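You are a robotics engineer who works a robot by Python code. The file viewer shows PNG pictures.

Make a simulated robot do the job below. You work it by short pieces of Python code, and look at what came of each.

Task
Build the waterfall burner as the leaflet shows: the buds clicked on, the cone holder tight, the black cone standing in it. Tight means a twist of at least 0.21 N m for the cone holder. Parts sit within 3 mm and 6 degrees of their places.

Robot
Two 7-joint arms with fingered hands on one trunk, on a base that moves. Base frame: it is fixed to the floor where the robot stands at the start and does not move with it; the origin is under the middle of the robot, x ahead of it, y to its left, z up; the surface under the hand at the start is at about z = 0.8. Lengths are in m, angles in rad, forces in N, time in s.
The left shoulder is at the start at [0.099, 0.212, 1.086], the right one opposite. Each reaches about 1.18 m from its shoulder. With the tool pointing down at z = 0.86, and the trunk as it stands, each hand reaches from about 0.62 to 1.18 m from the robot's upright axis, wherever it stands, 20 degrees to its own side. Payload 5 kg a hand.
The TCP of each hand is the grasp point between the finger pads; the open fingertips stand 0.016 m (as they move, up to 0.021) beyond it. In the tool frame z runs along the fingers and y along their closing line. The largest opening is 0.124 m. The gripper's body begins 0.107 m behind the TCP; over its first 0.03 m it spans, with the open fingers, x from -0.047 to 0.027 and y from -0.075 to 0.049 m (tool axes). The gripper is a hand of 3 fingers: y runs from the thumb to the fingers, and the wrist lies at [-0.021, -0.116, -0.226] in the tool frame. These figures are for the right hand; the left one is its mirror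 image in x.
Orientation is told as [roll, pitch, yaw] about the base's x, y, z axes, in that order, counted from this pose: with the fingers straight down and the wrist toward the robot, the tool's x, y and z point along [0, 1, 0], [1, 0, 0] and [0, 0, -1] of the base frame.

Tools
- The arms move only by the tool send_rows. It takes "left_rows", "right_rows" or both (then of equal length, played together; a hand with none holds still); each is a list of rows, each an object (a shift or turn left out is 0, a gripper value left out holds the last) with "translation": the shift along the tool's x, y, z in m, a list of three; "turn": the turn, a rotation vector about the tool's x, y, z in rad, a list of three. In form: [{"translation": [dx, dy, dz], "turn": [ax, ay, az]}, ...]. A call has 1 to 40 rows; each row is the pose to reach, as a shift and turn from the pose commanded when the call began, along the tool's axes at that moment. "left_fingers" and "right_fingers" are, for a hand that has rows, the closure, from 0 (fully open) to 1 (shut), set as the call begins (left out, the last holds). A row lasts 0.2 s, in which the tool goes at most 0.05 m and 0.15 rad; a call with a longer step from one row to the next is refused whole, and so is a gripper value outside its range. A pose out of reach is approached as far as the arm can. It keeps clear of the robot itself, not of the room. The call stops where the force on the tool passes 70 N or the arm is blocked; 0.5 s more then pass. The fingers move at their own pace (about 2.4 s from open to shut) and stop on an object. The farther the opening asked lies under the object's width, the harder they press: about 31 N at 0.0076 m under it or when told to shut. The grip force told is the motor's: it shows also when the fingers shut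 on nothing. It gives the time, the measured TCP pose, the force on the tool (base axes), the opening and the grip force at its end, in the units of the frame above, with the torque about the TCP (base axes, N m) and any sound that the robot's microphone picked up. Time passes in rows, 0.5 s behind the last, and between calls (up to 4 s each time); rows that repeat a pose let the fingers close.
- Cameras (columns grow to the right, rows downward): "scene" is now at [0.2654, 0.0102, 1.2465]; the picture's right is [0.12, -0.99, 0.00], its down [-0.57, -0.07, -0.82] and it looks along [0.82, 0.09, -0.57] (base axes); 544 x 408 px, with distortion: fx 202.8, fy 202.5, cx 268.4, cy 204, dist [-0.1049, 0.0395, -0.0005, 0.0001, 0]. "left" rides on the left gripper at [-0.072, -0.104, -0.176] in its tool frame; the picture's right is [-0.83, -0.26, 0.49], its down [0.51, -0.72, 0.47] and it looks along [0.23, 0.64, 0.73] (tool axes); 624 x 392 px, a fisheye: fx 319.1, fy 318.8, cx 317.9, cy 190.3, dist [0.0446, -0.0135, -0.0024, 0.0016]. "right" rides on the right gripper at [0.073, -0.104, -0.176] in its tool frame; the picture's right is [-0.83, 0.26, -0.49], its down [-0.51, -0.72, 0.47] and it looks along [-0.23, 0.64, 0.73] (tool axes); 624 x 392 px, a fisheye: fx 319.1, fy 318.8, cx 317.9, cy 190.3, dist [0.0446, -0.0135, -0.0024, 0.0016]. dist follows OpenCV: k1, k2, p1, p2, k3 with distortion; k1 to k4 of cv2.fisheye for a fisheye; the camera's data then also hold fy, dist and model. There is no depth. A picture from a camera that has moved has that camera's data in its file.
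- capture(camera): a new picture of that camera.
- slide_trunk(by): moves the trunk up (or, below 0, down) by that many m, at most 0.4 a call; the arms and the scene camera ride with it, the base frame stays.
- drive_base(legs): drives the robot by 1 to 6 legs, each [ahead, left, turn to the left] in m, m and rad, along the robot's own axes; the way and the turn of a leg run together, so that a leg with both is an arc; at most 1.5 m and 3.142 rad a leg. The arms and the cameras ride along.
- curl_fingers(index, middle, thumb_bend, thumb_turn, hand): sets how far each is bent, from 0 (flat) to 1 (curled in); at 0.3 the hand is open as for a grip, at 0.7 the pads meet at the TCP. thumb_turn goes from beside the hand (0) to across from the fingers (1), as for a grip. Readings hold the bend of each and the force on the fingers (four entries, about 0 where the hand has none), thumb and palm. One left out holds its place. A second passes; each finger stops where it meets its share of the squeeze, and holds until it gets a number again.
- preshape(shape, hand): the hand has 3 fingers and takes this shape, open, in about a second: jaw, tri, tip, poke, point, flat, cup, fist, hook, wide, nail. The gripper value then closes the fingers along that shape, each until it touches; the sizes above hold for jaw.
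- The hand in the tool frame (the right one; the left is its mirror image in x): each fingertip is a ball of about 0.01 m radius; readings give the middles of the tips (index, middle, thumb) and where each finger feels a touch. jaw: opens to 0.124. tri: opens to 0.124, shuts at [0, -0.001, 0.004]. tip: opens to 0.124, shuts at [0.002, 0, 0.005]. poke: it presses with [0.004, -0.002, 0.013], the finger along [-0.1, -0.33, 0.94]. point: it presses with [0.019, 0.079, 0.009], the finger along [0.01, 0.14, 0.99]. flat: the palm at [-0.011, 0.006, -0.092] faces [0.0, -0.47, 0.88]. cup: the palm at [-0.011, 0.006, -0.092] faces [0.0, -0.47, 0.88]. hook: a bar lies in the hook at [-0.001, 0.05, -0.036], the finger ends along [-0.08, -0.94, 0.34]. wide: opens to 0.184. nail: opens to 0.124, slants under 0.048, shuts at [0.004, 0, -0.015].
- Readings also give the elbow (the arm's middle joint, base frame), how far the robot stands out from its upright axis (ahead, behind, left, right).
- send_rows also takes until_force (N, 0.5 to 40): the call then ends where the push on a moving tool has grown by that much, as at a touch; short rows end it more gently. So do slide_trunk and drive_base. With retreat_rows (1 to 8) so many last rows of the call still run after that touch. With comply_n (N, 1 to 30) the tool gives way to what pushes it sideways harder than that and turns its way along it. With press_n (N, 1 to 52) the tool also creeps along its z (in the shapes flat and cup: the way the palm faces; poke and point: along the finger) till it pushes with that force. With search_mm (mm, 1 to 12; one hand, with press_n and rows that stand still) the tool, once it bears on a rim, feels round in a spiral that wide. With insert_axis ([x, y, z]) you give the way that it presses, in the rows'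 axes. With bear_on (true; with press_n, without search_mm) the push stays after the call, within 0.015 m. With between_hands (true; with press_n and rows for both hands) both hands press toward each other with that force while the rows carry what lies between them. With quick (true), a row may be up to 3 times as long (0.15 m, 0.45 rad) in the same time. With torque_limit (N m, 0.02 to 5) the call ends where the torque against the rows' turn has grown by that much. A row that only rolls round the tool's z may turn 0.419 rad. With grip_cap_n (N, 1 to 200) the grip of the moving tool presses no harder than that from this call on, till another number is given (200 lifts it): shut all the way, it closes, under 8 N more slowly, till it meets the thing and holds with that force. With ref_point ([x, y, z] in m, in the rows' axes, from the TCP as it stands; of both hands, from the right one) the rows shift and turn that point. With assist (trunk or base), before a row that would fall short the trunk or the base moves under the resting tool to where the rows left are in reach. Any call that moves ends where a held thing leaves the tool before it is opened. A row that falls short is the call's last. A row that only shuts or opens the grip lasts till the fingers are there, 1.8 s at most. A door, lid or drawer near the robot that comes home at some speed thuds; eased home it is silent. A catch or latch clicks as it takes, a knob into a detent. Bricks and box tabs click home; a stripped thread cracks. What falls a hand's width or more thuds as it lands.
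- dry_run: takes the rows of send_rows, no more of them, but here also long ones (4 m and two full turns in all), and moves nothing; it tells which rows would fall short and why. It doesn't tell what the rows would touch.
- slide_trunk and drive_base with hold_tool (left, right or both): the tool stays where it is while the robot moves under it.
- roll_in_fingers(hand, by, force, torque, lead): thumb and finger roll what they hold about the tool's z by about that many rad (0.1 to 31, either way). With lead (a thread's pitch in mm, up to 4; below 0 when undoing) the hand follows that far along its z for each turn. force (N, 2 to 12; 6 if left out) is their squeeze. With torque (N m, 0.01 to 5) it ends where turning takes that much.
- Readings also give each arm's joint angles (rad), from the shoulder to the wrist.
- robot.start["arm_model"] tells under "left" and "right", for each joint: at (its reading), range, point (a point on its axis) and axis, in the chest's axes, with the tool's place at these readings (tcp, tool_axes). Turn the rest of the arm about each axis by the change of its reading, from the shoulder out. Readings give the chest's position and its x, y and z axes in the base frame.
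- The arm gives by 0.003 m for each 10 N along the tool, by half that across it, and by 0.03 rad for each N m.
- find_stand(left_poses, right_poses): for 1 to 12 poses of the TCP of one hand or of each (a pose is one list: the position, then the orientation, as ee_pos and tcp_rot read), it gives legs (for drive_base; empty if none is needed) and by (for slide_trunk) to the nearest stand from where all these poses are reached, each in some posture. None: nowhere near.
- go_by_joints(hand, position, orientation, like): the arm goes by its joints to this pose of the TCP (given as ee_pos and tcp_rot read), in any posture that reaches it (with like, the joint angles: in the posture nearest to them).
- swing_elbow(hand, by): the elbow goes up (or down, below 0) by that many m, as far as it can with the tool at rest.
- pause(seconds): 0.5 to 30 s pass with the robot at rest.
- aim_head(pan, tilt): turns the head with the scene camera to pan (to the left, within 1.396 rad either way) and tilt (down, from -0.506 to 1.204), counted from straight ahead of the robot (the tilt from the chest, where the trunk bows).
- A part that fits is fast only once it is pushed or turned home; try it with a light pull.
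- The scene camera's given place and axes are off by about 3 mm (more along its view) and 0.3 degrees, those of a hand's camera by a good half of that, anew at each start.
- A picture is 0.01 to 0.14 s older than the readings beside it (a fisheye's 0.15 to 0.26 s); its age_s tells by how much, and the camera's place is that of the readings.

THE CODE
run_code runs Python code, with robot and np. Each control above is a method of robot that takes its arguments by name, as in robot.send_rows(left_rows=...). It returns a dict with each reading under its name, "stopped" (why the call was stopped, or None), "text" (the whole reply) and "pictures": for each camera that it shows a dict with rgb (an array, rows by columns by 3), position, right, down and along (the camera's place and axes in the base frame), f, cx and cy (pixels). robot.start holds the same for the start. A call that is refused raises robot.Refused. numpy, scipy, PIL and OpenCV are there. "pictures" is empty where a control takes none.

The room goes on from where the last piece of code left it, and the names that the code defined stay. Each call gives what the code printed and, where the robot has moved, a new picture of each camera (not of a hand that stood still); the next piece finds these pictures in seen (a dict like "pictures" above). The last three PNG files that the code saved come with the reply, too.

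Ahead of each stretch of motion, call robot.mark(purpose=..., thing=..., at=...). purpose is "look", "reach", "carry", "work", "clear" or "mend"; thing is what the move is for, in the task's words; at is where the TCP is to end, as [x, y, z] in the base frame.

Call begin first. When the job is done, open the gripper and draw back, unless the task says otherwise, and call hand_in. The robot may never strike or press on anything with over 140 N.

Request:
begin()

```text
The code runs in /workdir/runs/start0.
t: 0.0
left_ee_pos: [0.7487, 0.386, 1.1212]
left_tcp_rot: [0.0, 0.0, -0.001]
left_force: [0.1, 1.6, 0.3]
left_torque: [-0.02, 0.0, 0.0]
left_grip_width: 0.1234
left_grasp_force: 0.0
left_shape: jaw
left_bend: [0.3, 0.3, 0.3, 0.97]
left_finger forces: [0.0, 0.0, 0.1, 0.0, 0.1, 0.0]
left_fingertips: [[-0.009, 0.0713, 0.0041], [0.0157, 0.0703, 0.0048], [0.0002, -0.0712, 0.0013]]
left_joint angles: [1.794, 0.805, -0.307, 1.808, 0.962, -2.0, 0.422]
left_elbow: [0.4225, 0.5484, 0.9838]
right_ee_pos: [0.6504, -0.2406, 1.0797]
right_tcp_rot: [-0.002, -0.001, 0.0]
right_force: [-0.3, 0.1, 0.3]
right_torque: [0.0, -0.02, 0.03]
right_grip_width: 0.1236
right_grasp_force: 0.0
right_shape: jaw
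right_bend: [0.3, 0.3, 0.3, 0.97]
right_finger forces: [0.0, 0.0, 0.0, 0.0, 0.1, 0.0]
right_fingertips: [[0.0094, 0.0711, 0.0044], [-0.0161, 0.0712, 0.0056], [-0.0001, -0.0721, 0.0021]]
right_joint angles: [1.916, 0.92, -0.653, 2.18, -1.953, 1.927, -2.201]
right_elbow: [0.4025, -0.582, 1.0272]
trunk travel left (down, up): [-0.275, 0.288]
robot x, y, heading: [0.0019, 0.0008, 0.003]
stands out: [0.845, 0.297, 0.643, 0.674]
chest position: [0.0821, 0.0006, 1.0984]
chest axes: [[0.8074, 0.0, -0.59], [0.0, 1.0, 0.0], [0.59, 0.0, 0.8074]]
head pan, tilt: [0.115, 0.607]
at 0 s; pictures: scene, right, left
```

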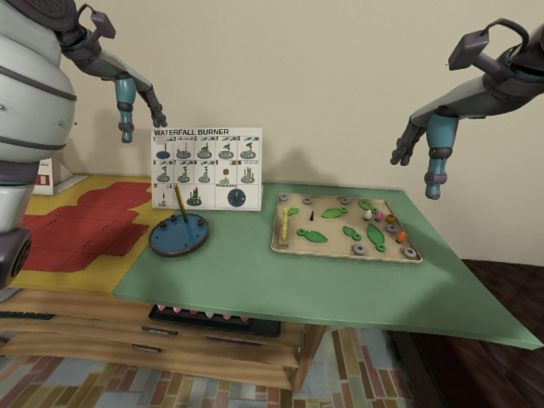

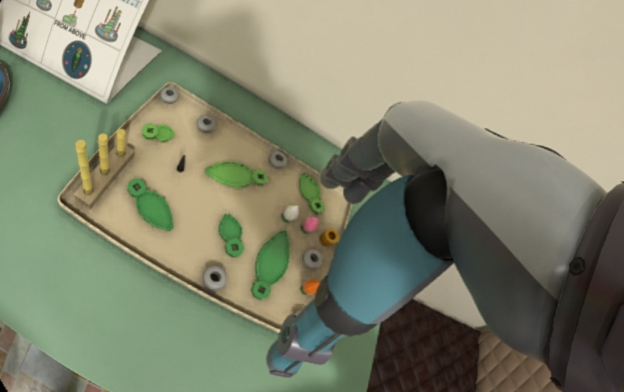

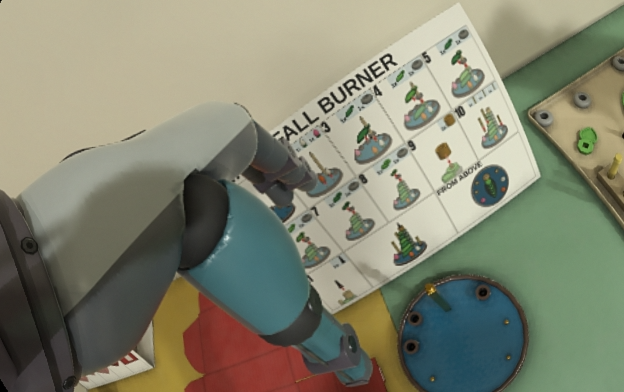

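```python
import numpy as np, cv2, os
from PIL import Image
print(os.getcwd())
print(robot.start.keys())
P=robot.start['pictures']
for k,v in P.items():
    print(k,{a:(b if a!='rgb' else b.shape) for a,b in v.items()})
def up(img,box,s,name):
    x0,y0,x1,y1=box
    im=Image.fromarray(img).crop(box).resize((int((x1-x0)*s),int((y1-y0)*s)),Image.LANCZOS)
    im.save(name)
up(P['scene']['rgb'],(130,115,290,270),7,'a.png')
up(P['left']['rgb'],(260,0,560,330),4,'b.png')
up(P['right']['rgb'],(40,60,380,340),4,'c.png')
print(robot.start['arm_model'])
```

```text
/workdir/runs/start0
dict_keys(['stopped', 'text', 't', 'left_ee_pos', 'left_tcp_rot', 'left_force', 'left_torque', 'left_grip_width', 'left_grasp_force', 'left_shape', 'left_bend', 'left_finger forces', 'left_fingertips', 'left_joint angles', 'left_elbow', 'right_ee_pos', 'right_tcp_rot', 'right_force', 'right_torque', 'right_grip_width', 'right_grasp_force', 'right_shape', 'right_bend', 'right_finger forces', 'right_fingertips', 'right_joint angles', 'right_elbow', 'trunk travel left (down, up)', 'robot x, y, heading', 'stands out', 'chest position', 'chest axes', 'head pan, tilt', 'pictures', 'arm_model'])
scene {'position': array([0.2654, 0.0102, 1.2465]), 'right': array([ 0.115 , -0.9934,  0.    ]), 'down': array([-0.567 , -0.0657, -0.8211]), 'along': array([ 0.8157,  0.0945, -0.5707]), 'f': 202.8, 'cx': 268.4, 'cy': 204.0, 'fy': 202.5, 'dist': array([-1.049e-01,  3.950e-02, -5.000e-04,  1.000e-04,  0.000e+00]), 'model': 'radial', 'age_s': 0.027, 'rgb': (408, 544, 3)}
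right {'position': array([ 0.5463, -0.1671,  1.2549]), 'right': array([ 0.2612, -0.8303,  0.4923]), 'down': array([-0.7205, -0.5071, -0.473 ]), 'along': array([ 0.6424, -0.231 , -0.7307]), 'f': 319.1, 'cx': 317.9, 'cy': 190.3, 'fy': 318.8, 'dist': array([ 0.0446, -0.0135, -0.0024,  0.0016]), 'model': 'fisheye', 'age_s': 0.202, 'rgb': (392, 624, 3)}
left {'position': array([0.6444, 0.314 , 1.2973]), 'right': array([-0.2606, -0.8309, -0.4917]), 'down': array([-0.7224,  0.5057, -0.4716]), 'along': array([ 0.6404,  0.2324, -0.732 ]), 'f': 319.1, 'cx': 317.9, 'cy': 190.3, 'fy': 318.8, 'dist': array([ 0.0446, -0.0135, -0.0024,  0.0016]), 'model': 'fisheye', 'age_s': 0.231, 'rgb': (392, 624, 3)}
{'left': {'at': [1.7942, 0.80407, -0.30683, 1.80746, 0.9622, -1.99962, 0.42237], 'range': [[-1.15192, 2.96706], [-0.40143, 2.56563], [-2.56563, 2.56563], [0.03491, 2.51327], [-2.86234, 2.86234], [-2.00713, 2.00713], [-3.00197, 3.00197]], 'point': [[0.02, 0.1279, 0.0], [0.02, 0.2117, 0.0], [0.1171, 0.3151, 0.0221], [0.3437, 0.5488, 0.1086], [0.345, 0.5195, 0.2514], [0.2977, 0.4076, 0.5261], [0.3503, 0.4076, 0.5101]], 'axis': [[0.0, -1.0, 0.0], [-0.2215, 0.0, 0.9752], [-0.6765, -0.7202, -0.1537], [0.7364, -0.6613, -0.1425], [0.1576, 0.3726, -0.9145], [-0.1188, -0.9122, -0.3922], [-0.9571, 0.0001, 0.2897]], 'slides': [False, False, False, False, False, False, False], 'tcp': [0.5242, 0.3862, 0.4123], 'tool_axes': [[0.0, 1.0, -0.0002], [0.8074, 0.0001, 0.59], [0.59, -0.0002, -0.8074]]}, 'right': {'at': [1.91724, 0.92049, -0.6531, 2.18009, -1.9525, 1.92702, -2.20138], 'range': [[-1.15192, 2.96706], [-0.40143, 2.56563], [-2.56563, 2.56563], [0.03491, 2.51327], [-2.86234, 2.86234], [-2.00713, 2.00713], [-3.00197, 3.00197]], 'point': [[0.02, -0.128, 0.0], [0.02, -0.2117, 0.0], [0.1017, -0.326, 0.0295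], [0.2991, -0.5793, 0.1311], [0.2951, -0.4882, 0.2448], [0.2428, -0.2608, 0.4339], [0.2955, -0.2608, 0.418]], 'axis': [[0.0, -1.0, 0.0], [0.3395, 0.0, -0.9406], [0.5695, -0.7959, 0.2056], [-0.8009, -0.4809, 0.3569], [-0.174, 0.7572, 0.6296], [-0.2334, 0.5894, -0.7734], [0.9573, -0.0002, -0.2891]], 'slides': [False, False, False, False, False, False, False], 'tcp': [0.4694, -0.2395, 0.3203], 'tool_axes': [[0.0002, 1.0, -0.0002], [0.807, 0.0, 0.5906], [0.5906, -0.0003, -0.807]]}}
at 0 s; pictures: a.png, b.png, c.png
```

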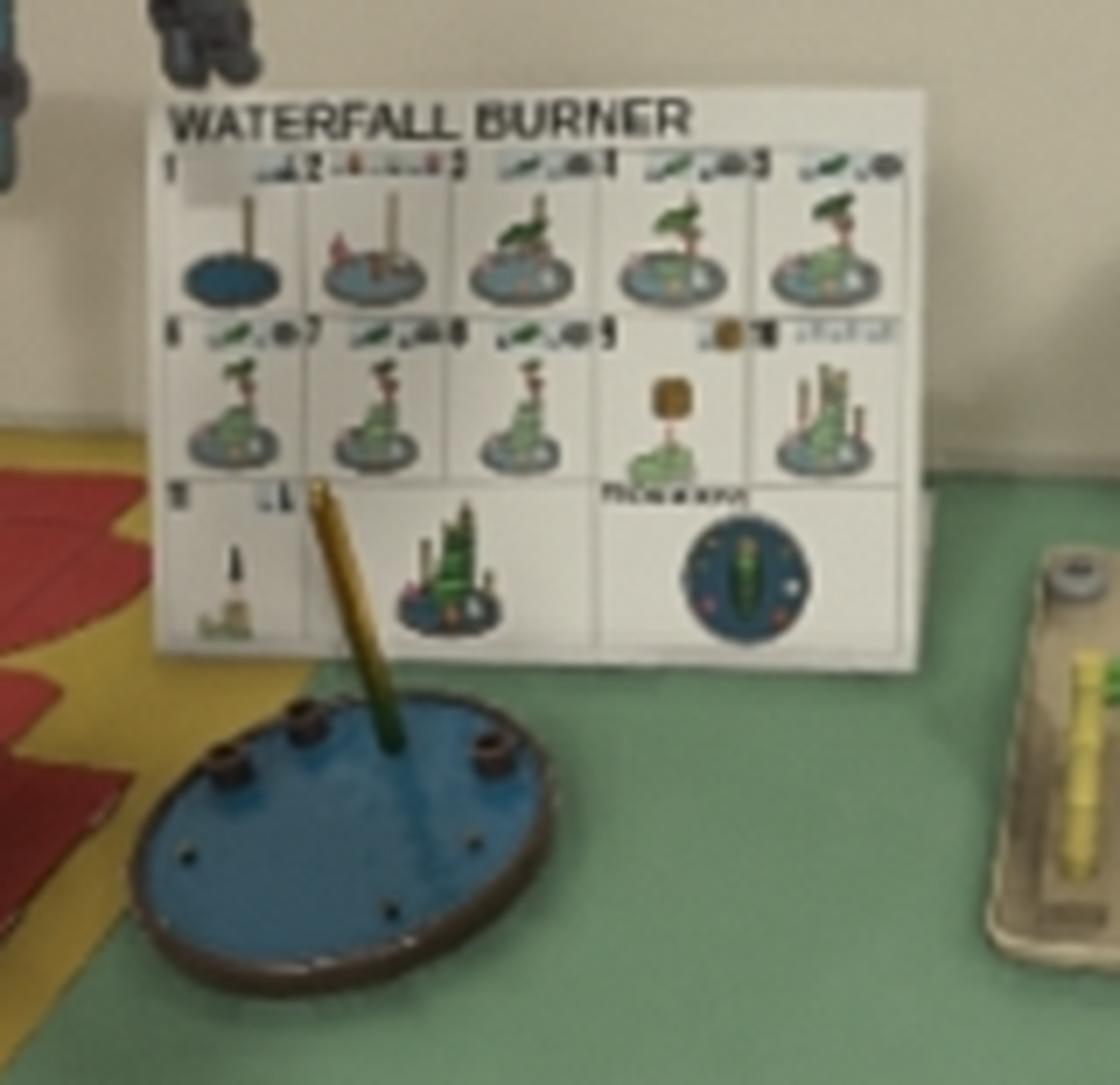

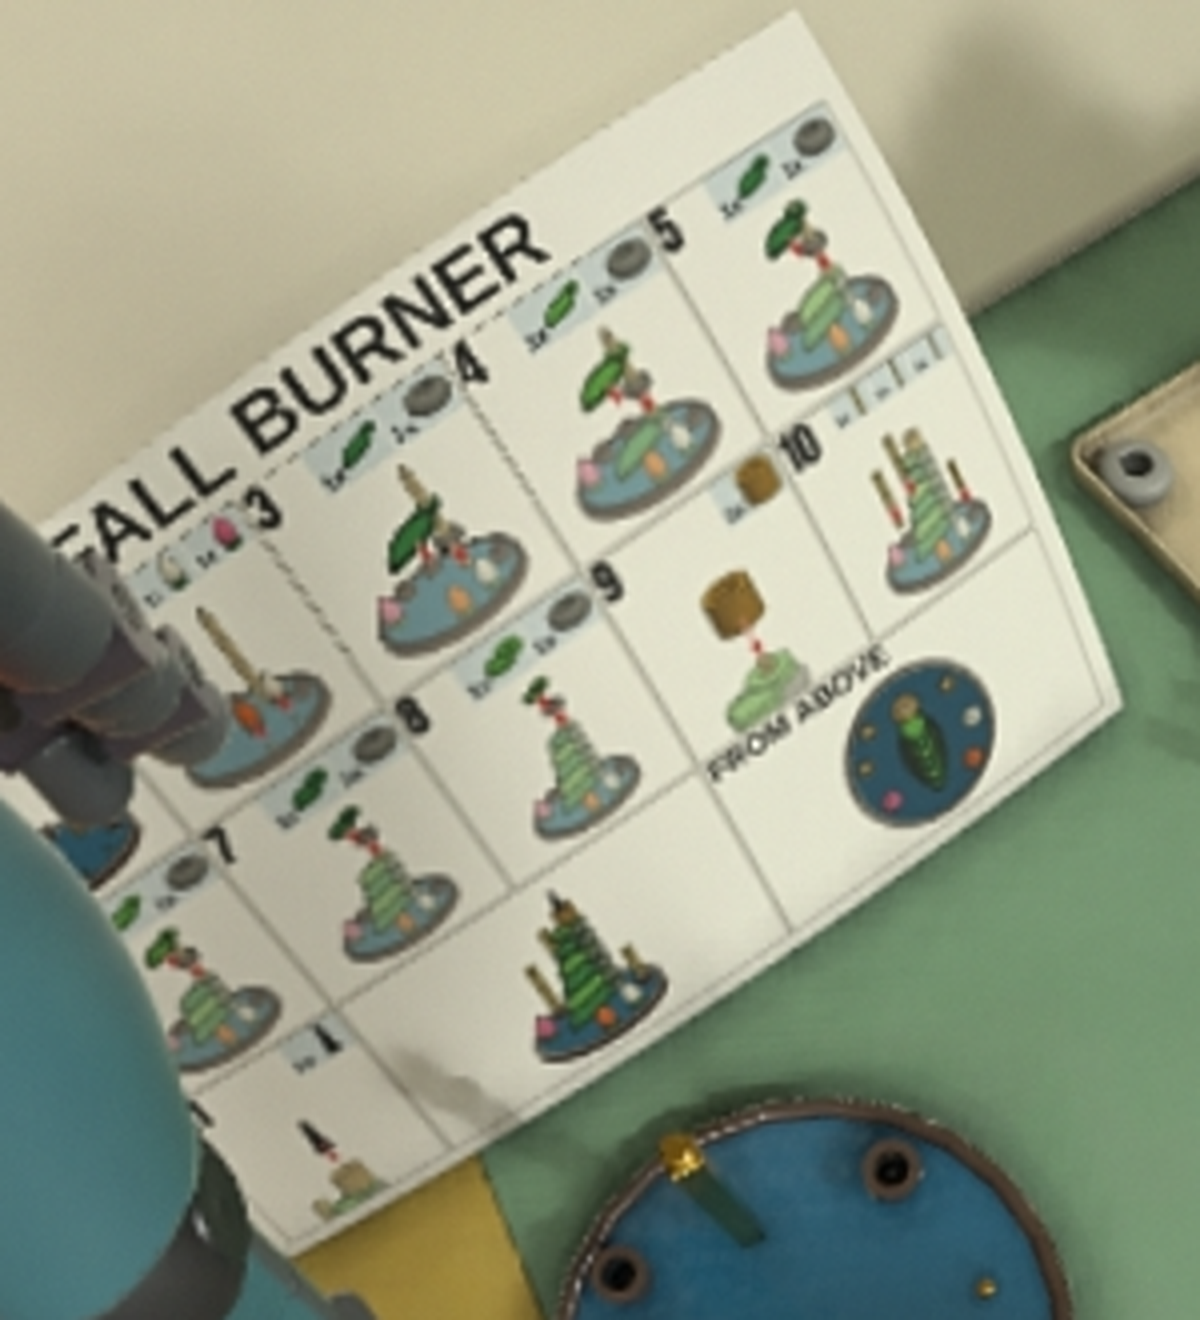

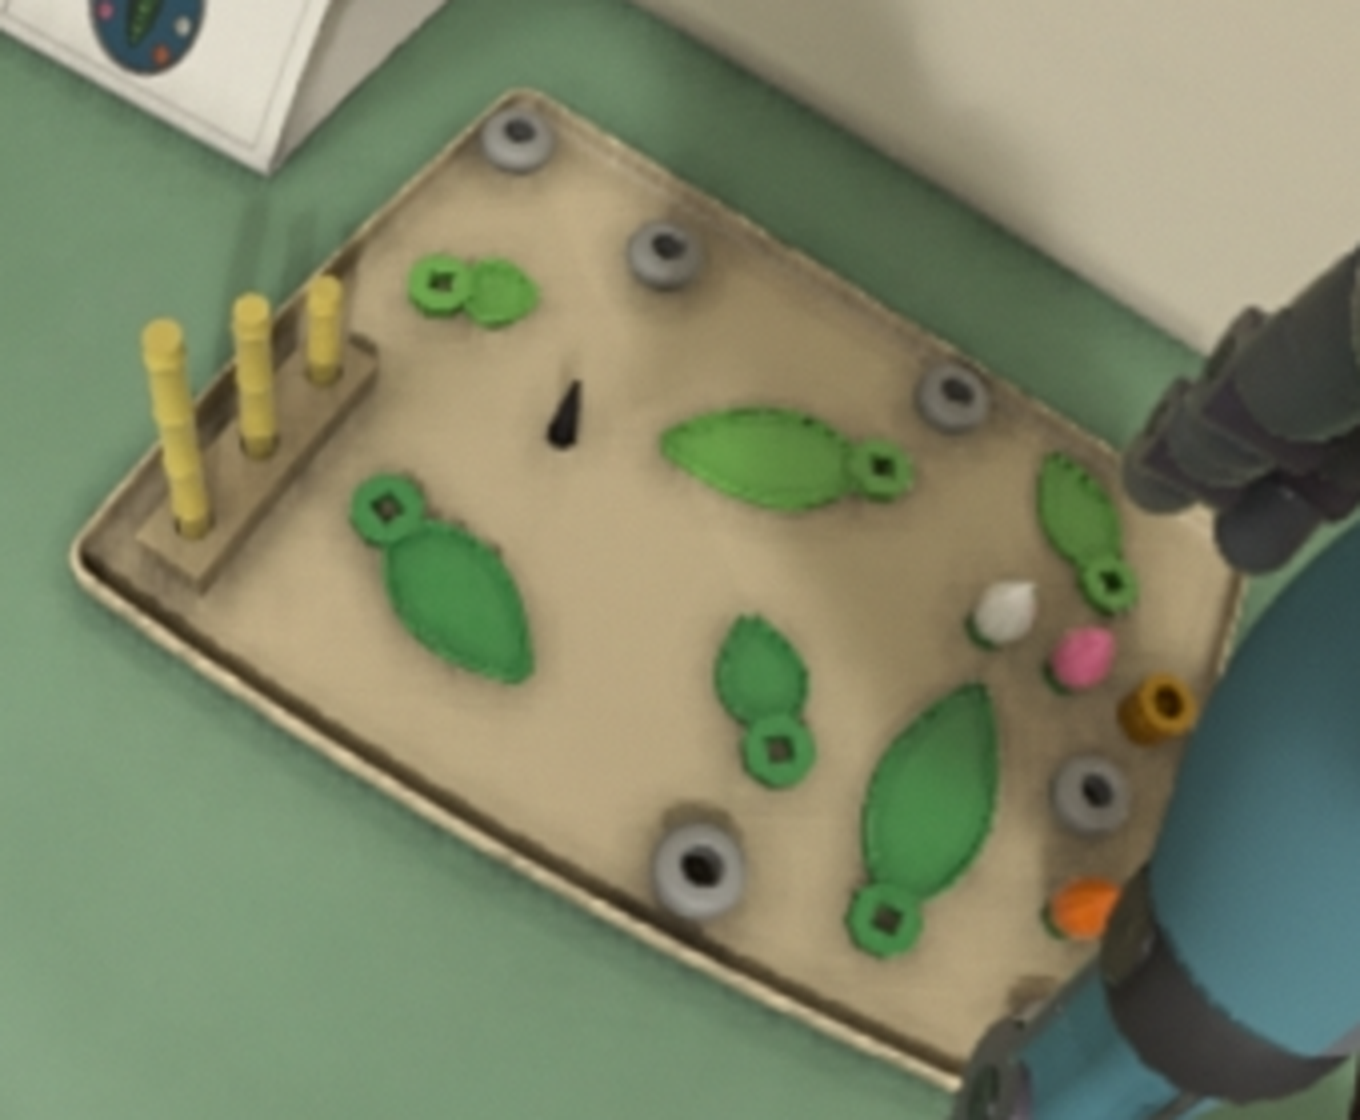

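```python
import time
def grab(cam,n=6):
    ims=[];c=None
    for i in range(n):
        r=robot.capture(camera=cam)
        c=r['pictures'][cam]; ims.append(c['rgb'].astype(np.float32))
    c=dict(c); c['rgb']=np.clip(np.mean(ims,0)+.5,0,255).astype(np.uint8); c['rgbf']=np.mean(ims,0)
    return c
def Rc(c): return np.array([c['right'],c['down'],c['along']],float)
def proj(c,X):
    X=np.asarray(X,float); sh=X.shape[:-1]
    p=(X.reshape(-1,3)-c['position'])@Rc(c).T
    d=c['dist']
    if c['model']=='fisheye':
        r=np.hypot(p[:,0],p[:,1]); th=np.arctan2(r,p[:,2])
        td=th*(1+d[0]*th**2+d[1]*th**4+d[2]*th**6+d[3]*th**8)
        s=td/np.maximum(r,1e-12); x=p[:,0]*s;y=p[:,1]*s
    else:
        a=p[:,0]/p[:,2];b=p[:,1]/p[:,2];r2=a*a+b*b
        k=1+d[0]*r2+d[1]*r2**2+d[4]*r2**3
        x=a*k+2*d[2]*a*b+d[3]*(r2+2*a*a); y=b*k+d[2]*(r2+2*b*b)+2*d[3]*a*b
    return np.stack([c['f']*x+c['cx'],c['fy']*y+c['cy']],-1).reshape(sh+(2,))
def ray(c,uv):
    uv=np.asarray(uv,float).reshape(-1,2)
    K=np.array([[c['f'],0,c['cx']],[0,c['fy'],c['cy']],[0,0,1]])
    if c['model']=='fisheye':
        x=(uv[:,0]-c['cx'])/c['f'];y=(uv[:,1]-c['cy'])/c['fy'];td=np.hypot(x,y);th=td.copy();d=c['dist']
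        for i in range(20):
            th=th-(th*(1+d[0]*th**2+d[1]*th**4+d[2]*th**6+d[3]*th**8)-td)/(1+3*d[0]*th**2+5*d[1]*th**4+7*d[2]*th**6+9*d[3]*th**8)
        s=np.sin(th)/np.maximum(td,1e-12); v=np.stack([x*s,y*s,np.cos(th)],-1)
    else:
        n=cv2.undistortPointsIter(uv.reshape(-1,1,2),K,np.array(c['dist']),None,None,(3,100,1e-10)).reshape(-1,2)
        v=np.c_[n,np.ones(len(n))]; v/=np.linalg.norm(v,axis=1,keepdims=True)
    v=v@np.linalg.inv(Rc(c).T)
    return v/np.linalg.norm(v,axis=1,keepdims=True)
def onz(c,uv,z):
    v=ray(c,uv); t=(z-c['position'][2])/v[:,2]
    o=c['position']+v*t[:,None]
    return o[0] if np.ndim(uv)==1 else o
def tri(obs):
    A=np.zeros((3,3));b=np.zeros(3)
    for c,uv in obs:
        v=ray(c,uv)[0];M=np.eye(3)-np.outer(v,v);A+=M;b+=M@c['position']
    X=np.linalg.solve(A,b)
    return X,[np.round(proj(c,X)-uv,1) for c,uv in obs]
def crop(c,box,s,name=None,grid=10,marks=None):
    x0,y0,x1,y1=box
    img=c['rgb'] if isinstance(c,dict) else c
    M=np.array([[s,0,-(x0-0.5)*s-0.5],[0,s,-(y0-0.5)*s-0.5]],float)
    im=cv2.warpAffine(img,M,(int((x1-x0)*s),int((y1-y0)*s)),flags=cv2.INTER_CUBIC)
    im=np.ascontiguousarray(im)
    f=lambda u,v:(int(round((u-x0+0.5)*s-0.5)),int(round((v-y0+0.5)*s-0.5)))
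    if grid:
        for u in range((x0//grid+1)*grid,x1,grid):
            x=f(u,0)[0];cv2.line(im,(x,0),(x,8),(255,0,0),1);cv2.putText(im,str(u),(x-12,20),0,0.4,(255,0,0),1)
        for v in range((y0//grid+1)*grid,y1,grid):
            y=f(0,v)[1];cv2.line(im,(0,y),(8,y),(255,0,0),1);cv2.putText(im,str(v),(10,y+4),0,0.4,(255,0,0),1)
    if marks is not None:
        for m in np.asarray(marks).reshape(-1,2): cv2.circle(im,f(*m),1,(255,0,255),-1)
    if name: Image.fromarray(im).save(name)
    return im
def plane(c,o,ex,ey,w,h,res):
    xs=(np.arange(int(w/res)))*res; ys=(np.arange(int(h/res)))*res
    X=np.array(o)+xs[None,:,None]*np.array(ex)+ys[:,None,None]*np.array(ey)
    uv=proj(c,X).astype(np.float32)
    return cv2.remap(c['rgb'],uv[...,0],uv[...,1],cv2.INTER_CUBIC)
S0=grab('scene',10);L0=grab('left',10);R0=grab('right',10)
print(robot.capture(camera='scene')['text'])
crop(S0,(140,120,280,265),8,'a.png')
crop(S0,(260,180,430,275),8,'b.png')
crop(L0,(380,250,624,392),6,'c.png')
```

```text
taken
at 0 s; pictures: a.png, b.png, c.png
```

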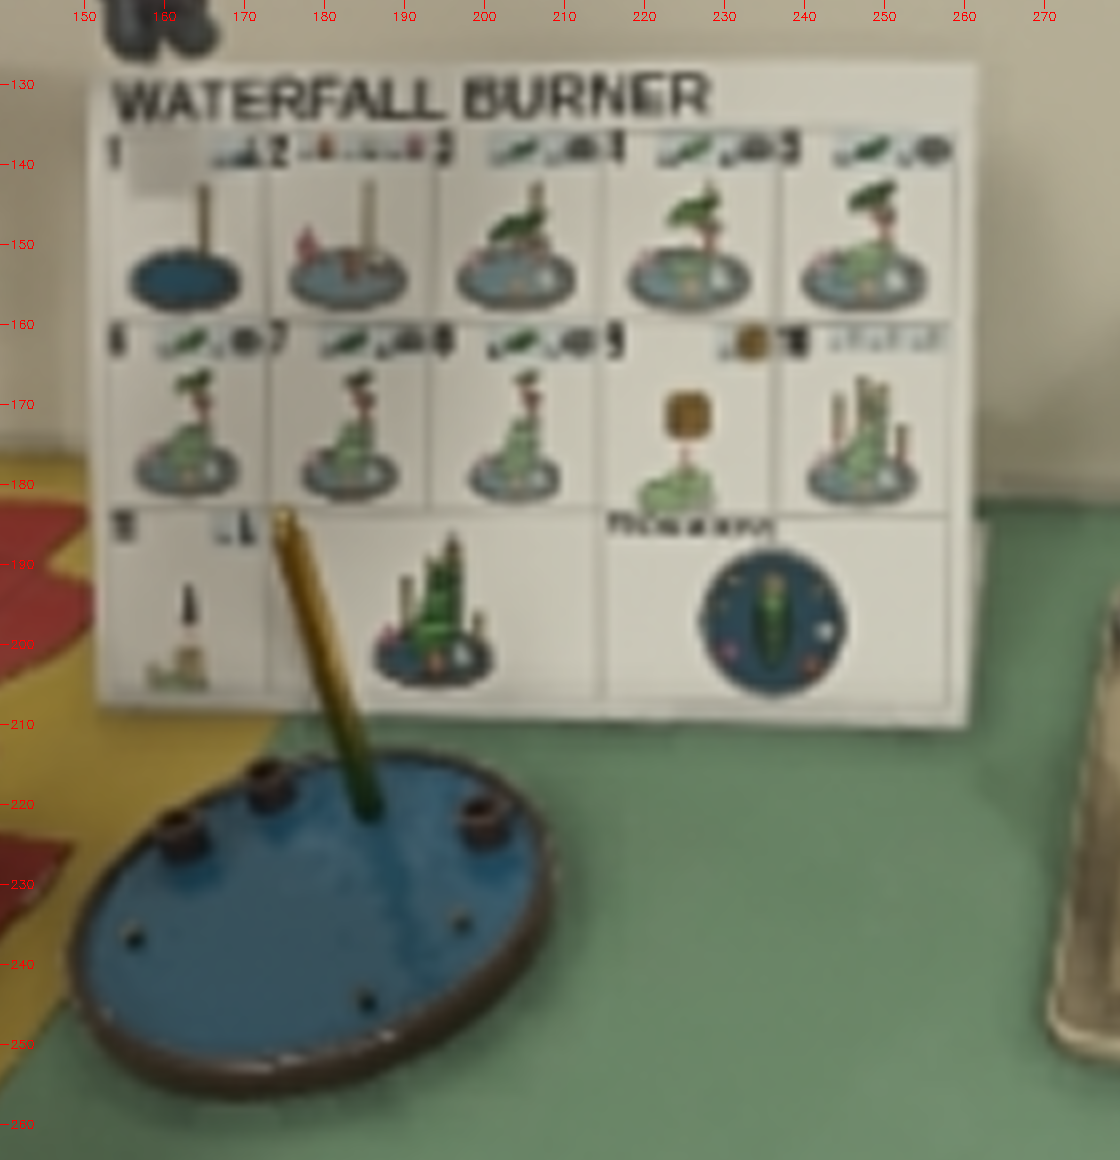

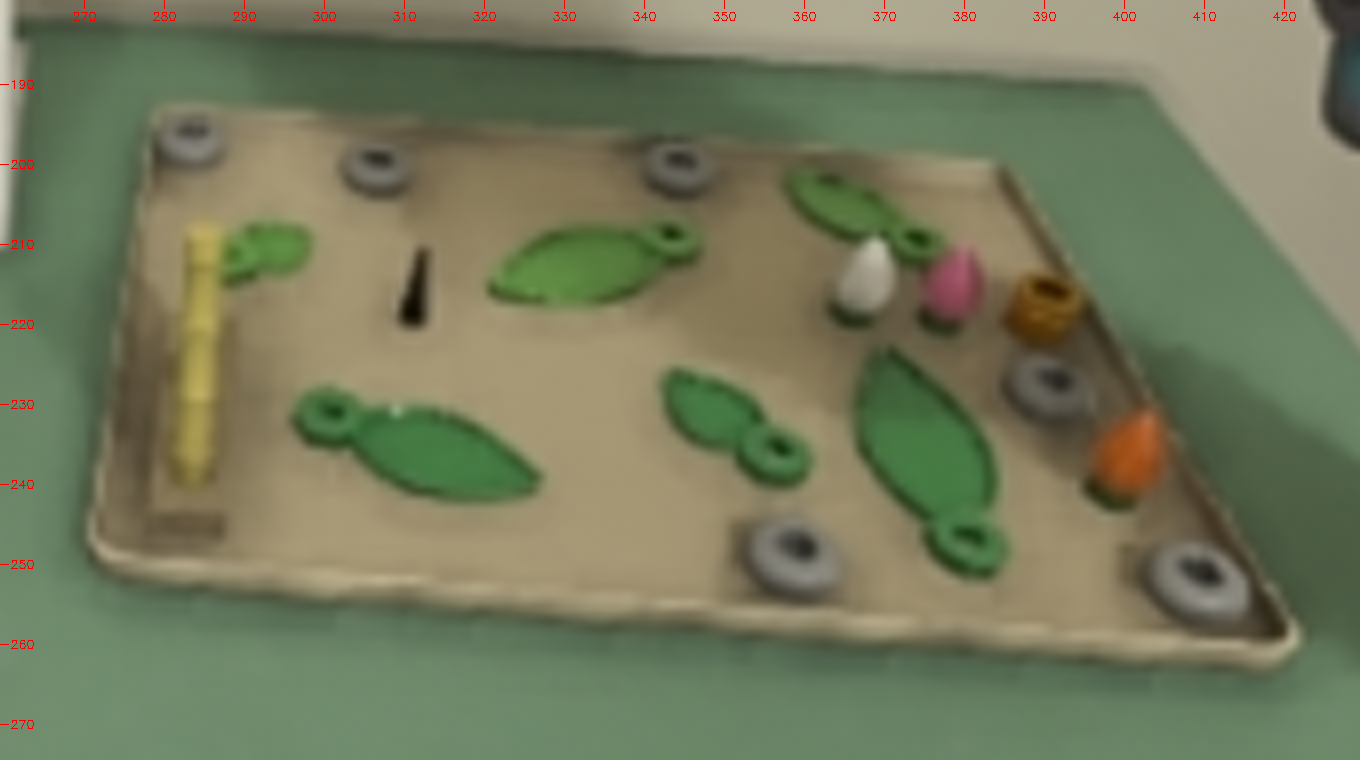

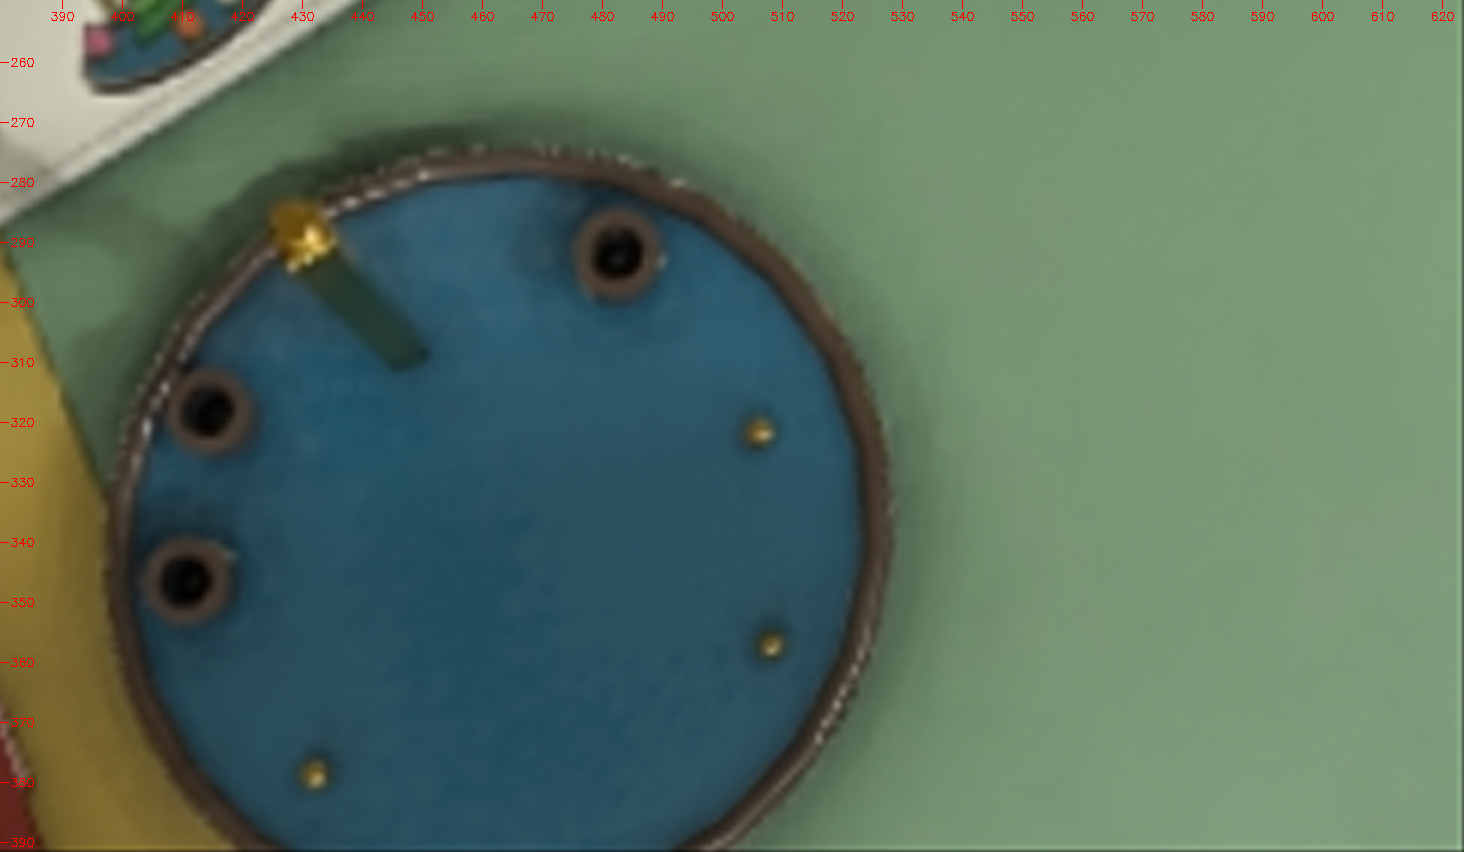

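```python
pts={'rodtop':((175.2,184.5),(430,288.5)),'rodbase':((185.7,220.5),(447.5,308)),
'sockR':((200,220.5),(482.5,292)),'sockL1':((173,216),(414.2,318)),'sockL2':((162,222.5),(410.5,346.5)),
'pinW':((197.2,234),(506.3,321.7)),'pinO':((185.5,243.5),(508.2,357)),'pinP':((156.2,236),(432.2,378.7)),
'leafTR':((261.7,127.3),(459,3)),'leafBR':((260.5,210.3),(541,177)),'leafBL':((151.6,208.3),(332,314))}
T={}
for k,(a,b) in pts.items():
    X,e=tri([(S0,a),(L0,b)]);T[k]=X;print(k,X.round(4),e)
crop(R0,(50,70,210,250),7,'a.png')
crop(R0,(190,130,350,320),7,'b.png')
ex=T['leafBR']-T['leafBL'];w=np.linalg.norm(ex);ex/=w
ey=T['leafBR']-T['leafTR'];h=np.linalg.norm(ey);ey/=h
print(w,h,ex,ey)
o=T['leafBL']-ey*h
im=plane(L0,o,ex,ey,w,h,w/1500);Image.fromarray(im).save('c.png')
```

```text
rodtop [0.7403 0.3408 0.9615] [array([-0.2,  0.1]), array([ 0.2, -0.5])]
rodbase [0.7404 0.3412 0.8251] [array([-0.2,  0.1]), array([ 0.2, -0.3])]
sockR [0.7349 0.2868 0.8349] [array([-0.3,  0.1]), array([ 0.3, -0.6])]
sockL1 [0.7479 0.3895 0.8334] [array([-0.3,  0.1]), array([ 0.3, -0.6])]
sockL2 [0.7121 0.4103 0.8323] [array([-0.4,  0.1]), array([ 0.4, -0.7])]
pinW [0.6827 0.2765 0.8257] [array([-0.2,  0.1]), array([ 0.2, -0.5])]
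pinO [0.6387 0.2948 0.8267] [array([-0.5,  0.2]), array([ 0.5, -1. ])]
pinP [0.6573 0.4004 0.8254] [array([-0.4,  0.1]), array([ 0.4, -0.7])]
leafTR [0.9965 0.1183 1.0661] [array([ 0.1, -0.2]), array([-0. ,  0.7])]
leafBR [0.8469 0.1062 0.8096] [array([ 0., -0.]), array([-0. ,  0.1])]
leafBL [0.8183 0.5233 0.8038] [array([ 0.4, -0.1]), array([-0.4,  0.7])]
0.4181716320806432 0.2971848876507895 [ 0.06837256 -0.99756305  0.01389804] [-0.50346678 -0.04081658 -0.86304995]
at 0 s; pictures: a.png, b.png, c.png
```

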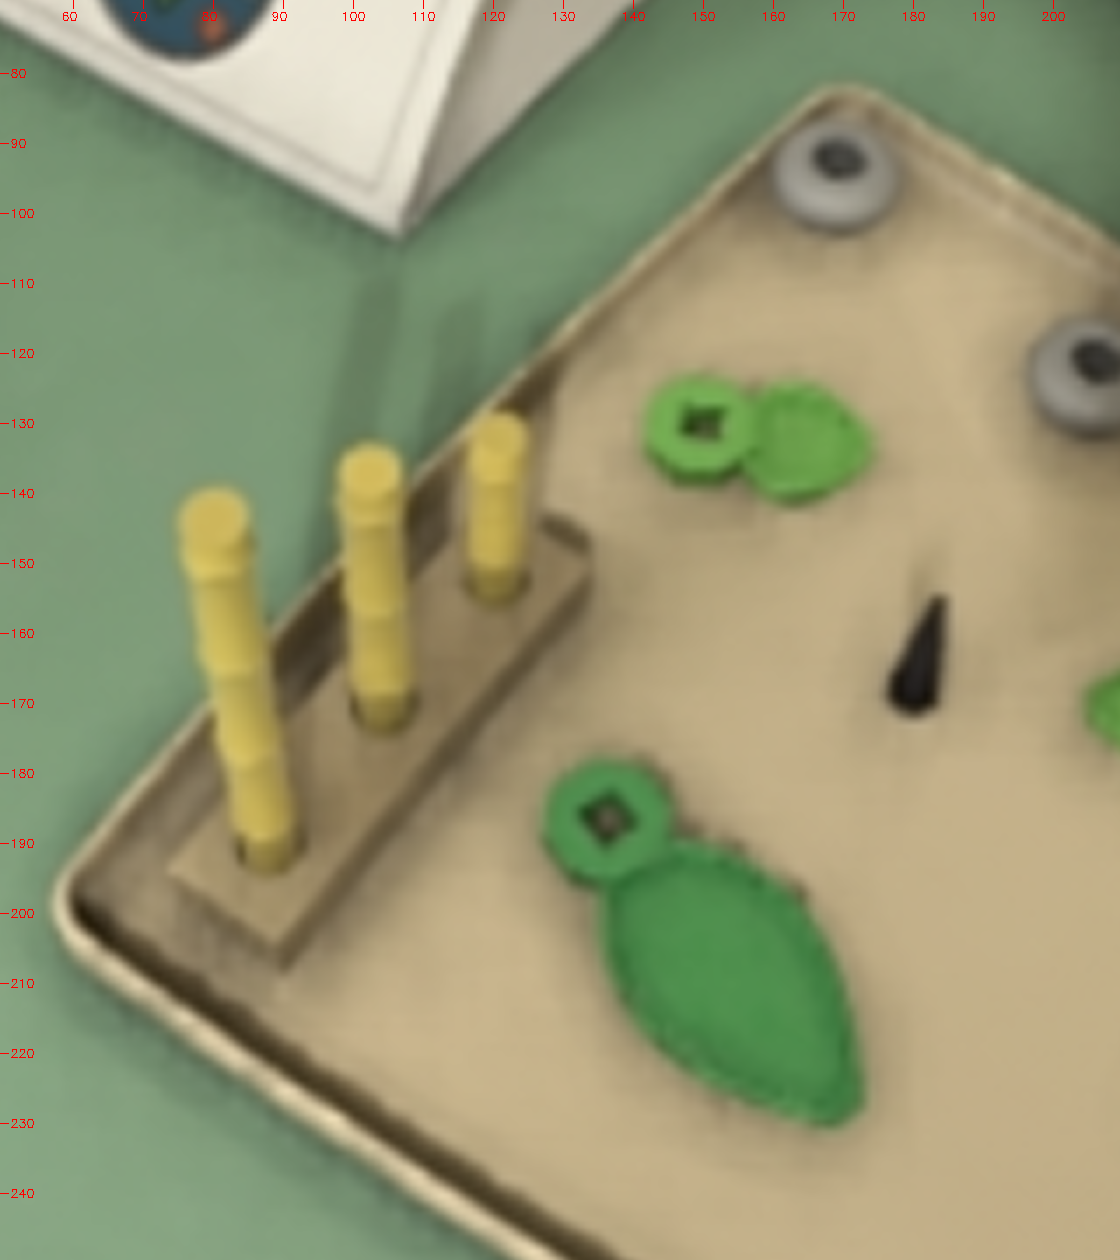

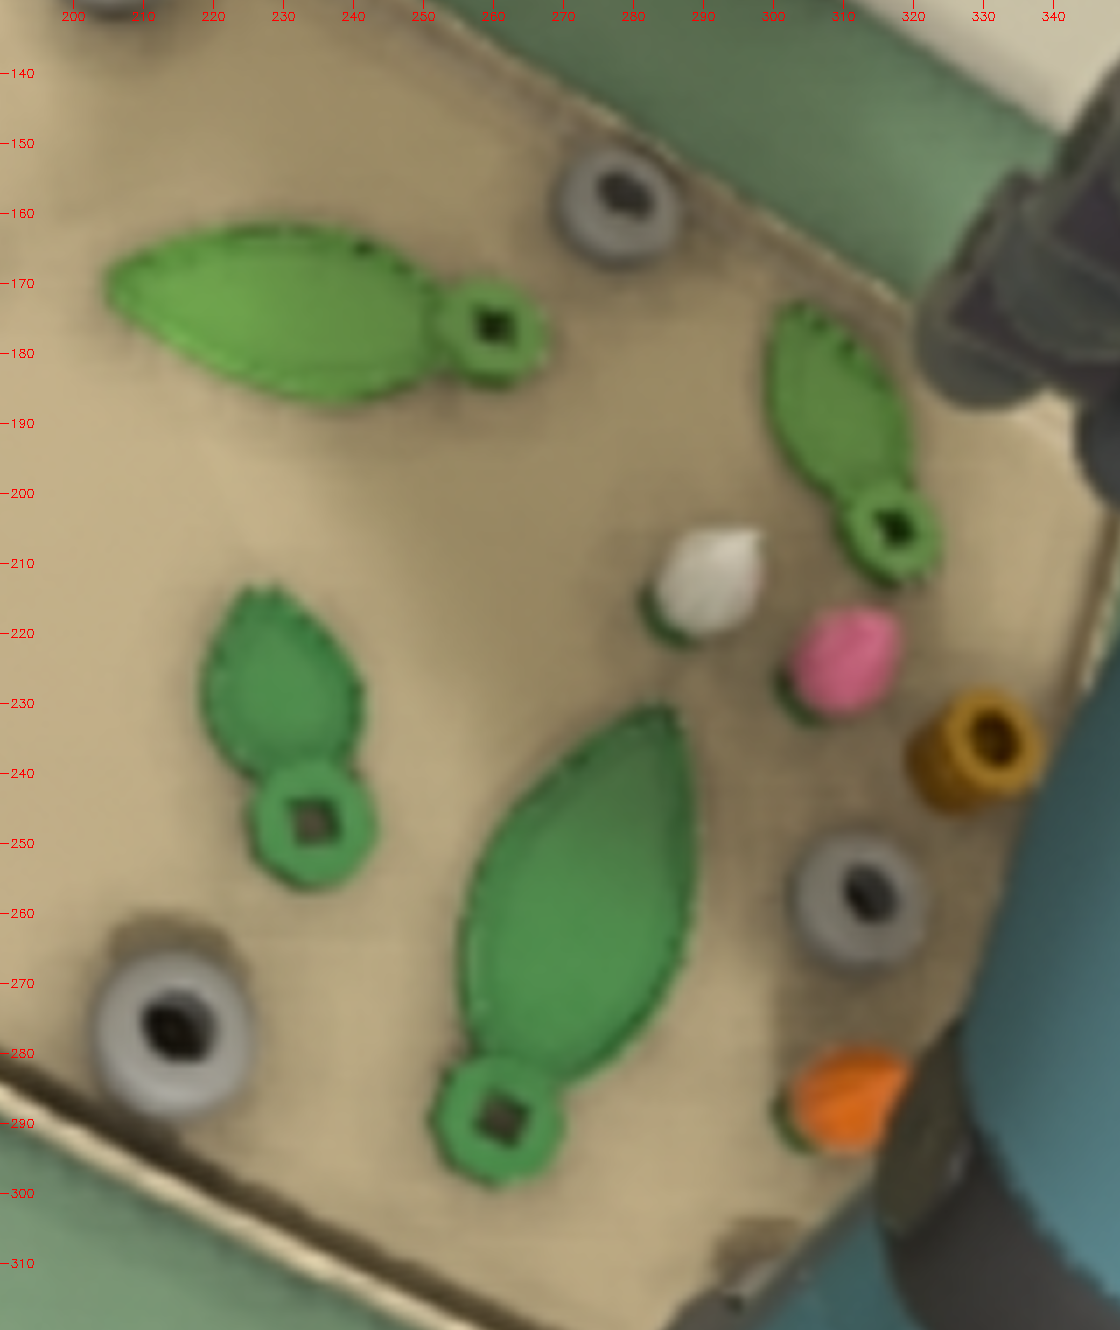

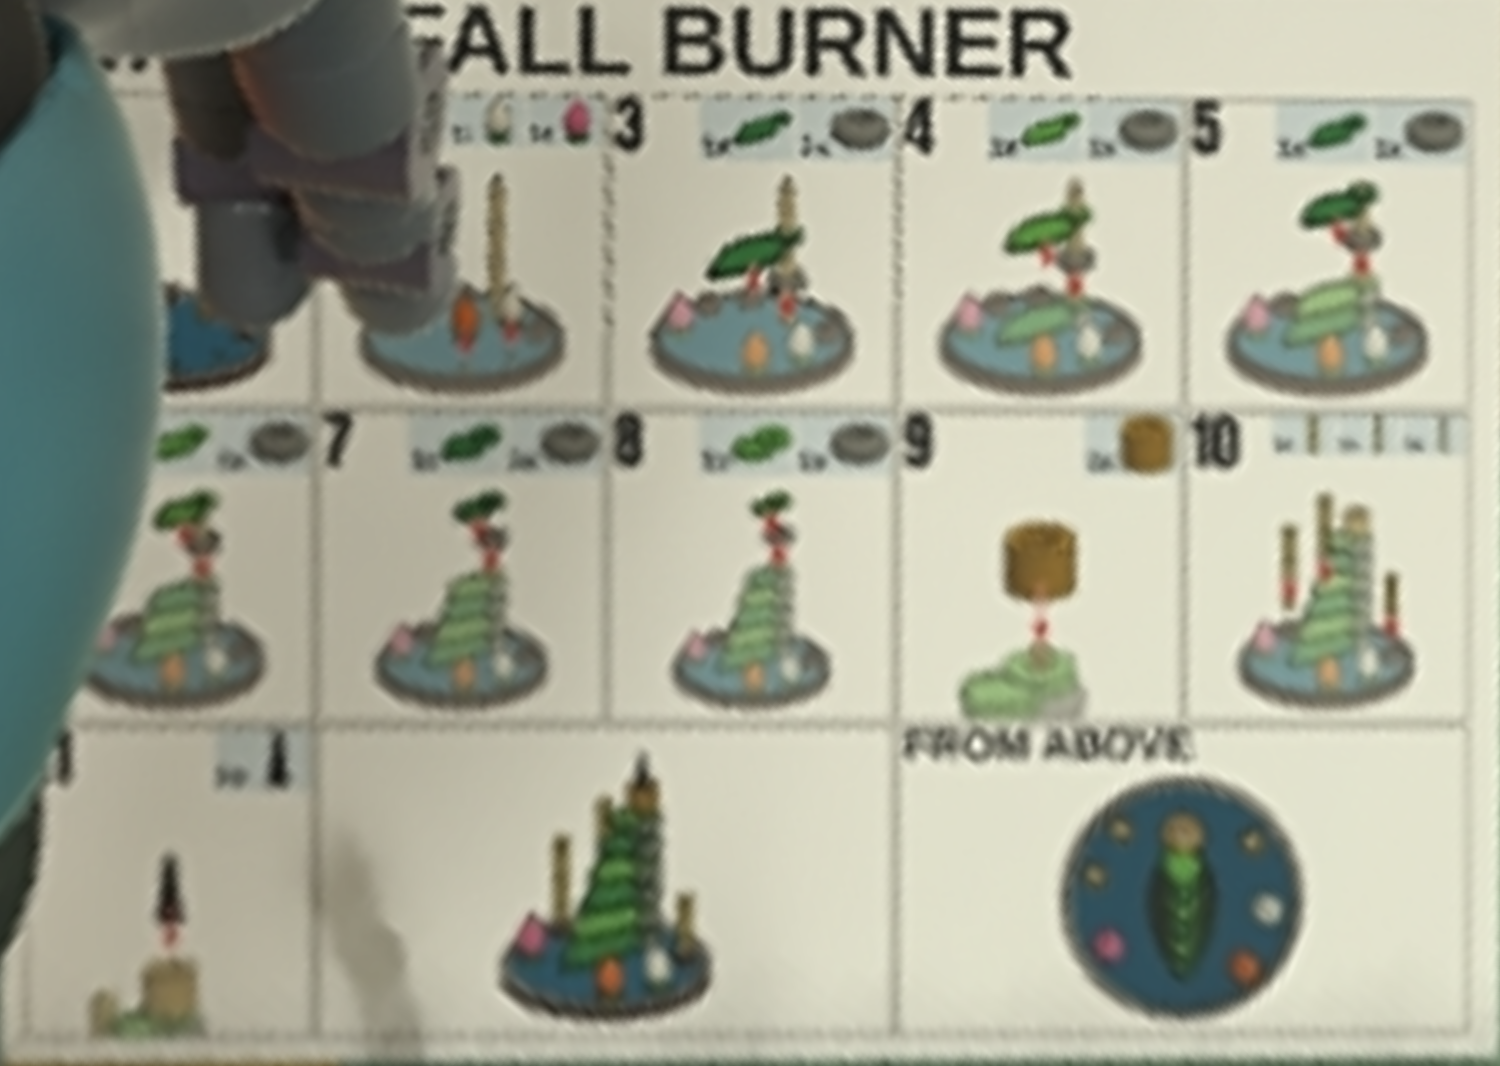

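```python
pts2={'st1':((283.3,195.7),(169.3,92.3)),'st2':((306.7,199.2),(206,121)),'st3':((344.5,199.5),(278.5,157.3)),
'st4':((391,227),(313.7,257.3)),'st5':((359,247.7),(215,276)),
'l6':((289,212),(150,130)),'l2':((343.5,208.7),(260,176)),'l4':((374.2,209.3),(317.5,204.8)),'l3':((301,230.8),(136.3,186.2)),
'l5':((356.8,235.4),(234.2,247)),'l1':((380.3,246.4),(261.2,289.3)),
'holder':((390.7,215.5),(331.3,235)),'conetip':((312.3,210.7),(183.8,154.8)),'conebase':((311,219),(180,168.5)),
'wtip':((369.5,209),(297.7,205.5)),'ptip':((380.5,210.3),(317,217)),'caneS':((285,208.7),(120.7,132.3)),
'l1tip':((370,223.3),(284,230.5)),'l3tip':((326.5,239.6),(170.3,228.7)),'l2tip':((320.7,215.7),(204.7,170.7)),'l5tip':((343.3,226),(226.5,213.5)),
'l4tip':((358.5,201.5),(303,173)),'l6tip':((298.3,210),(174,133.5))}
for k,(a,b) in pts2.items():
    X,e=tri([(S0,a),(R0,b)]);T[k]=X;print(k,X.round(4),e)
def top(c,x0,x1,y0,y1,z,res,name=None,g=0.02,marks=None):
    # up = +x, right = -y
    im=np.ascontiguousarray(plane(c,[x1,y1,z],[0,-1,0],[-1,0,0],y1-y0,x1-x0,res))
    for x in np.arange(np.ceil(x0/g)*g,x1,g):
        v=int(round((x1-x)/res));cv2.line(im,(0,v),(10,v),(255,0,0),1);cv2.putText(im,'%.3f'%x,(12,v+4),0,0.4,(255,0,0),1)
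    for y in np.arange(np.ceil(y0/g)*g,y1,g):
        u=int(round((y1-y)/res));cv2.line(im,(u,0),(u,10),(255,0,0),1);cv2.putText(im,'%.3f'%y,(u-20,22),0,0.4,(255,0,0),1)
    if marks is not None:
        for m in marks: cv2.drawMarker(im,(int(round((y1-m[1])/res)),int(round((x1-m[0])/res))),(255,0,255),0,9,1)
    if name: Image.fromarray(im).save(name)
    return im
top(R0,0.62,0.98,-0.42,0.10,0.818,0.00035,'a.png',0.04)
top(S0,0.62,0.98,-0.42,0.10,0.818,0.00035,'b.png',0.04)
top(L0,0.58,0.82,0.22,0.47,0.822,0.00025,'c.png',0.02);
```

```text
st1 [0.9506 0.0298 0.8124] [array([-0., -0.]), array([0. , 0.1])]
st2 [ 0.9375 -0.0622  0.8117] [array([-0.1, -0.1]), array([0.1, 0.4])]
st3 [ 0.9566 -0.2127  0.8093] [array([-0.2, -0.1]), array([0.2, 0.4])]
st4 [ 0.8056 -0.3425  0.8071] [array([-0.1, -0. ]), array([0.1, 0.1])]
st5 [ 0.6968 -0.2073  0.8096] [array([-0.1, -0.1]), array([0.1, 0.2])]
l6 [0.8589 0.0053 0.8042] [array([-0.5, -0.6]), array([0.4, 1.6])]
l2 [ 0.899  -0.1991  0.8047] [array([-0.1, -0.1]), array([0.1, 0.3])]
l4 [ 0.9136 -0.3201  0.8008] [array([-0.1, -0. ]), array([0.1, 0.2])]
l3 [ 0.7579 -0.0378  0.8057] [array([-0.1, -0.1]), array([0.1, 0.4])]
l5 [ 0.7536 -0.2145  0.8063] [array([-0.1, -0.1]), array([0.1, 0.3])]
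l1 [ 0.7144 -0.2787  0.8029] [array([0.2, 0.1]), array([-0.2, -0.3])]
holder [ 0.8572 -0.3573  0.8173] [array([0., 0.]), array([-0., -0.])]
conetip [ 0.8333 -0.0746  0.8339] [array([-0.2, -0.2]), array([0.2, 0.6])]
conebase [ 0.8311 -0.0751  0.7983] [array([0., 0.]), array([-0., -0.])]
wtip [ 0.8599 -0.2756  0.838 ] [array([-0.3, -0.1]), array([0.3, 0.5])]
ptip [ 0.8627 -0.3162  0.8337] [array([-0.4, -0.2]), array([0.4, 0.6])]
caneS [0.7887 0.0169 0.8654] [array([0.2, 0.3]), array([-0.2, -0.7])]
l1tip [ 0.8279 -0.2792  0.7998] [array([-0.2, -0.1]), array([0.2, 0.4])]
l3tip [ 0.7298 -0.1169  0.8017] [array([-0.1, -0.1]), array([0.1, 0.2])]
l2tip [ 0.8527 -0.1112  0.799 ] [array([0.1, 0.1]), array([-0.1, -0.3])]
l5tip [ 0.7993 -0.1802  0.8036] [array([-0.2, -0.2]), array([0.2, 0.5])]
l4tip [ 0.9626 -0.271   0.8008] [array([-0.3, -0.2]), array([0.3, 0.7])]
l6tip [ 0.8853 -0.0293  0.7964] [array([-0.4, -0.5]), array([0.4, 1.3])]
at 0 s; pictures: a.png, b.png, c.png
```

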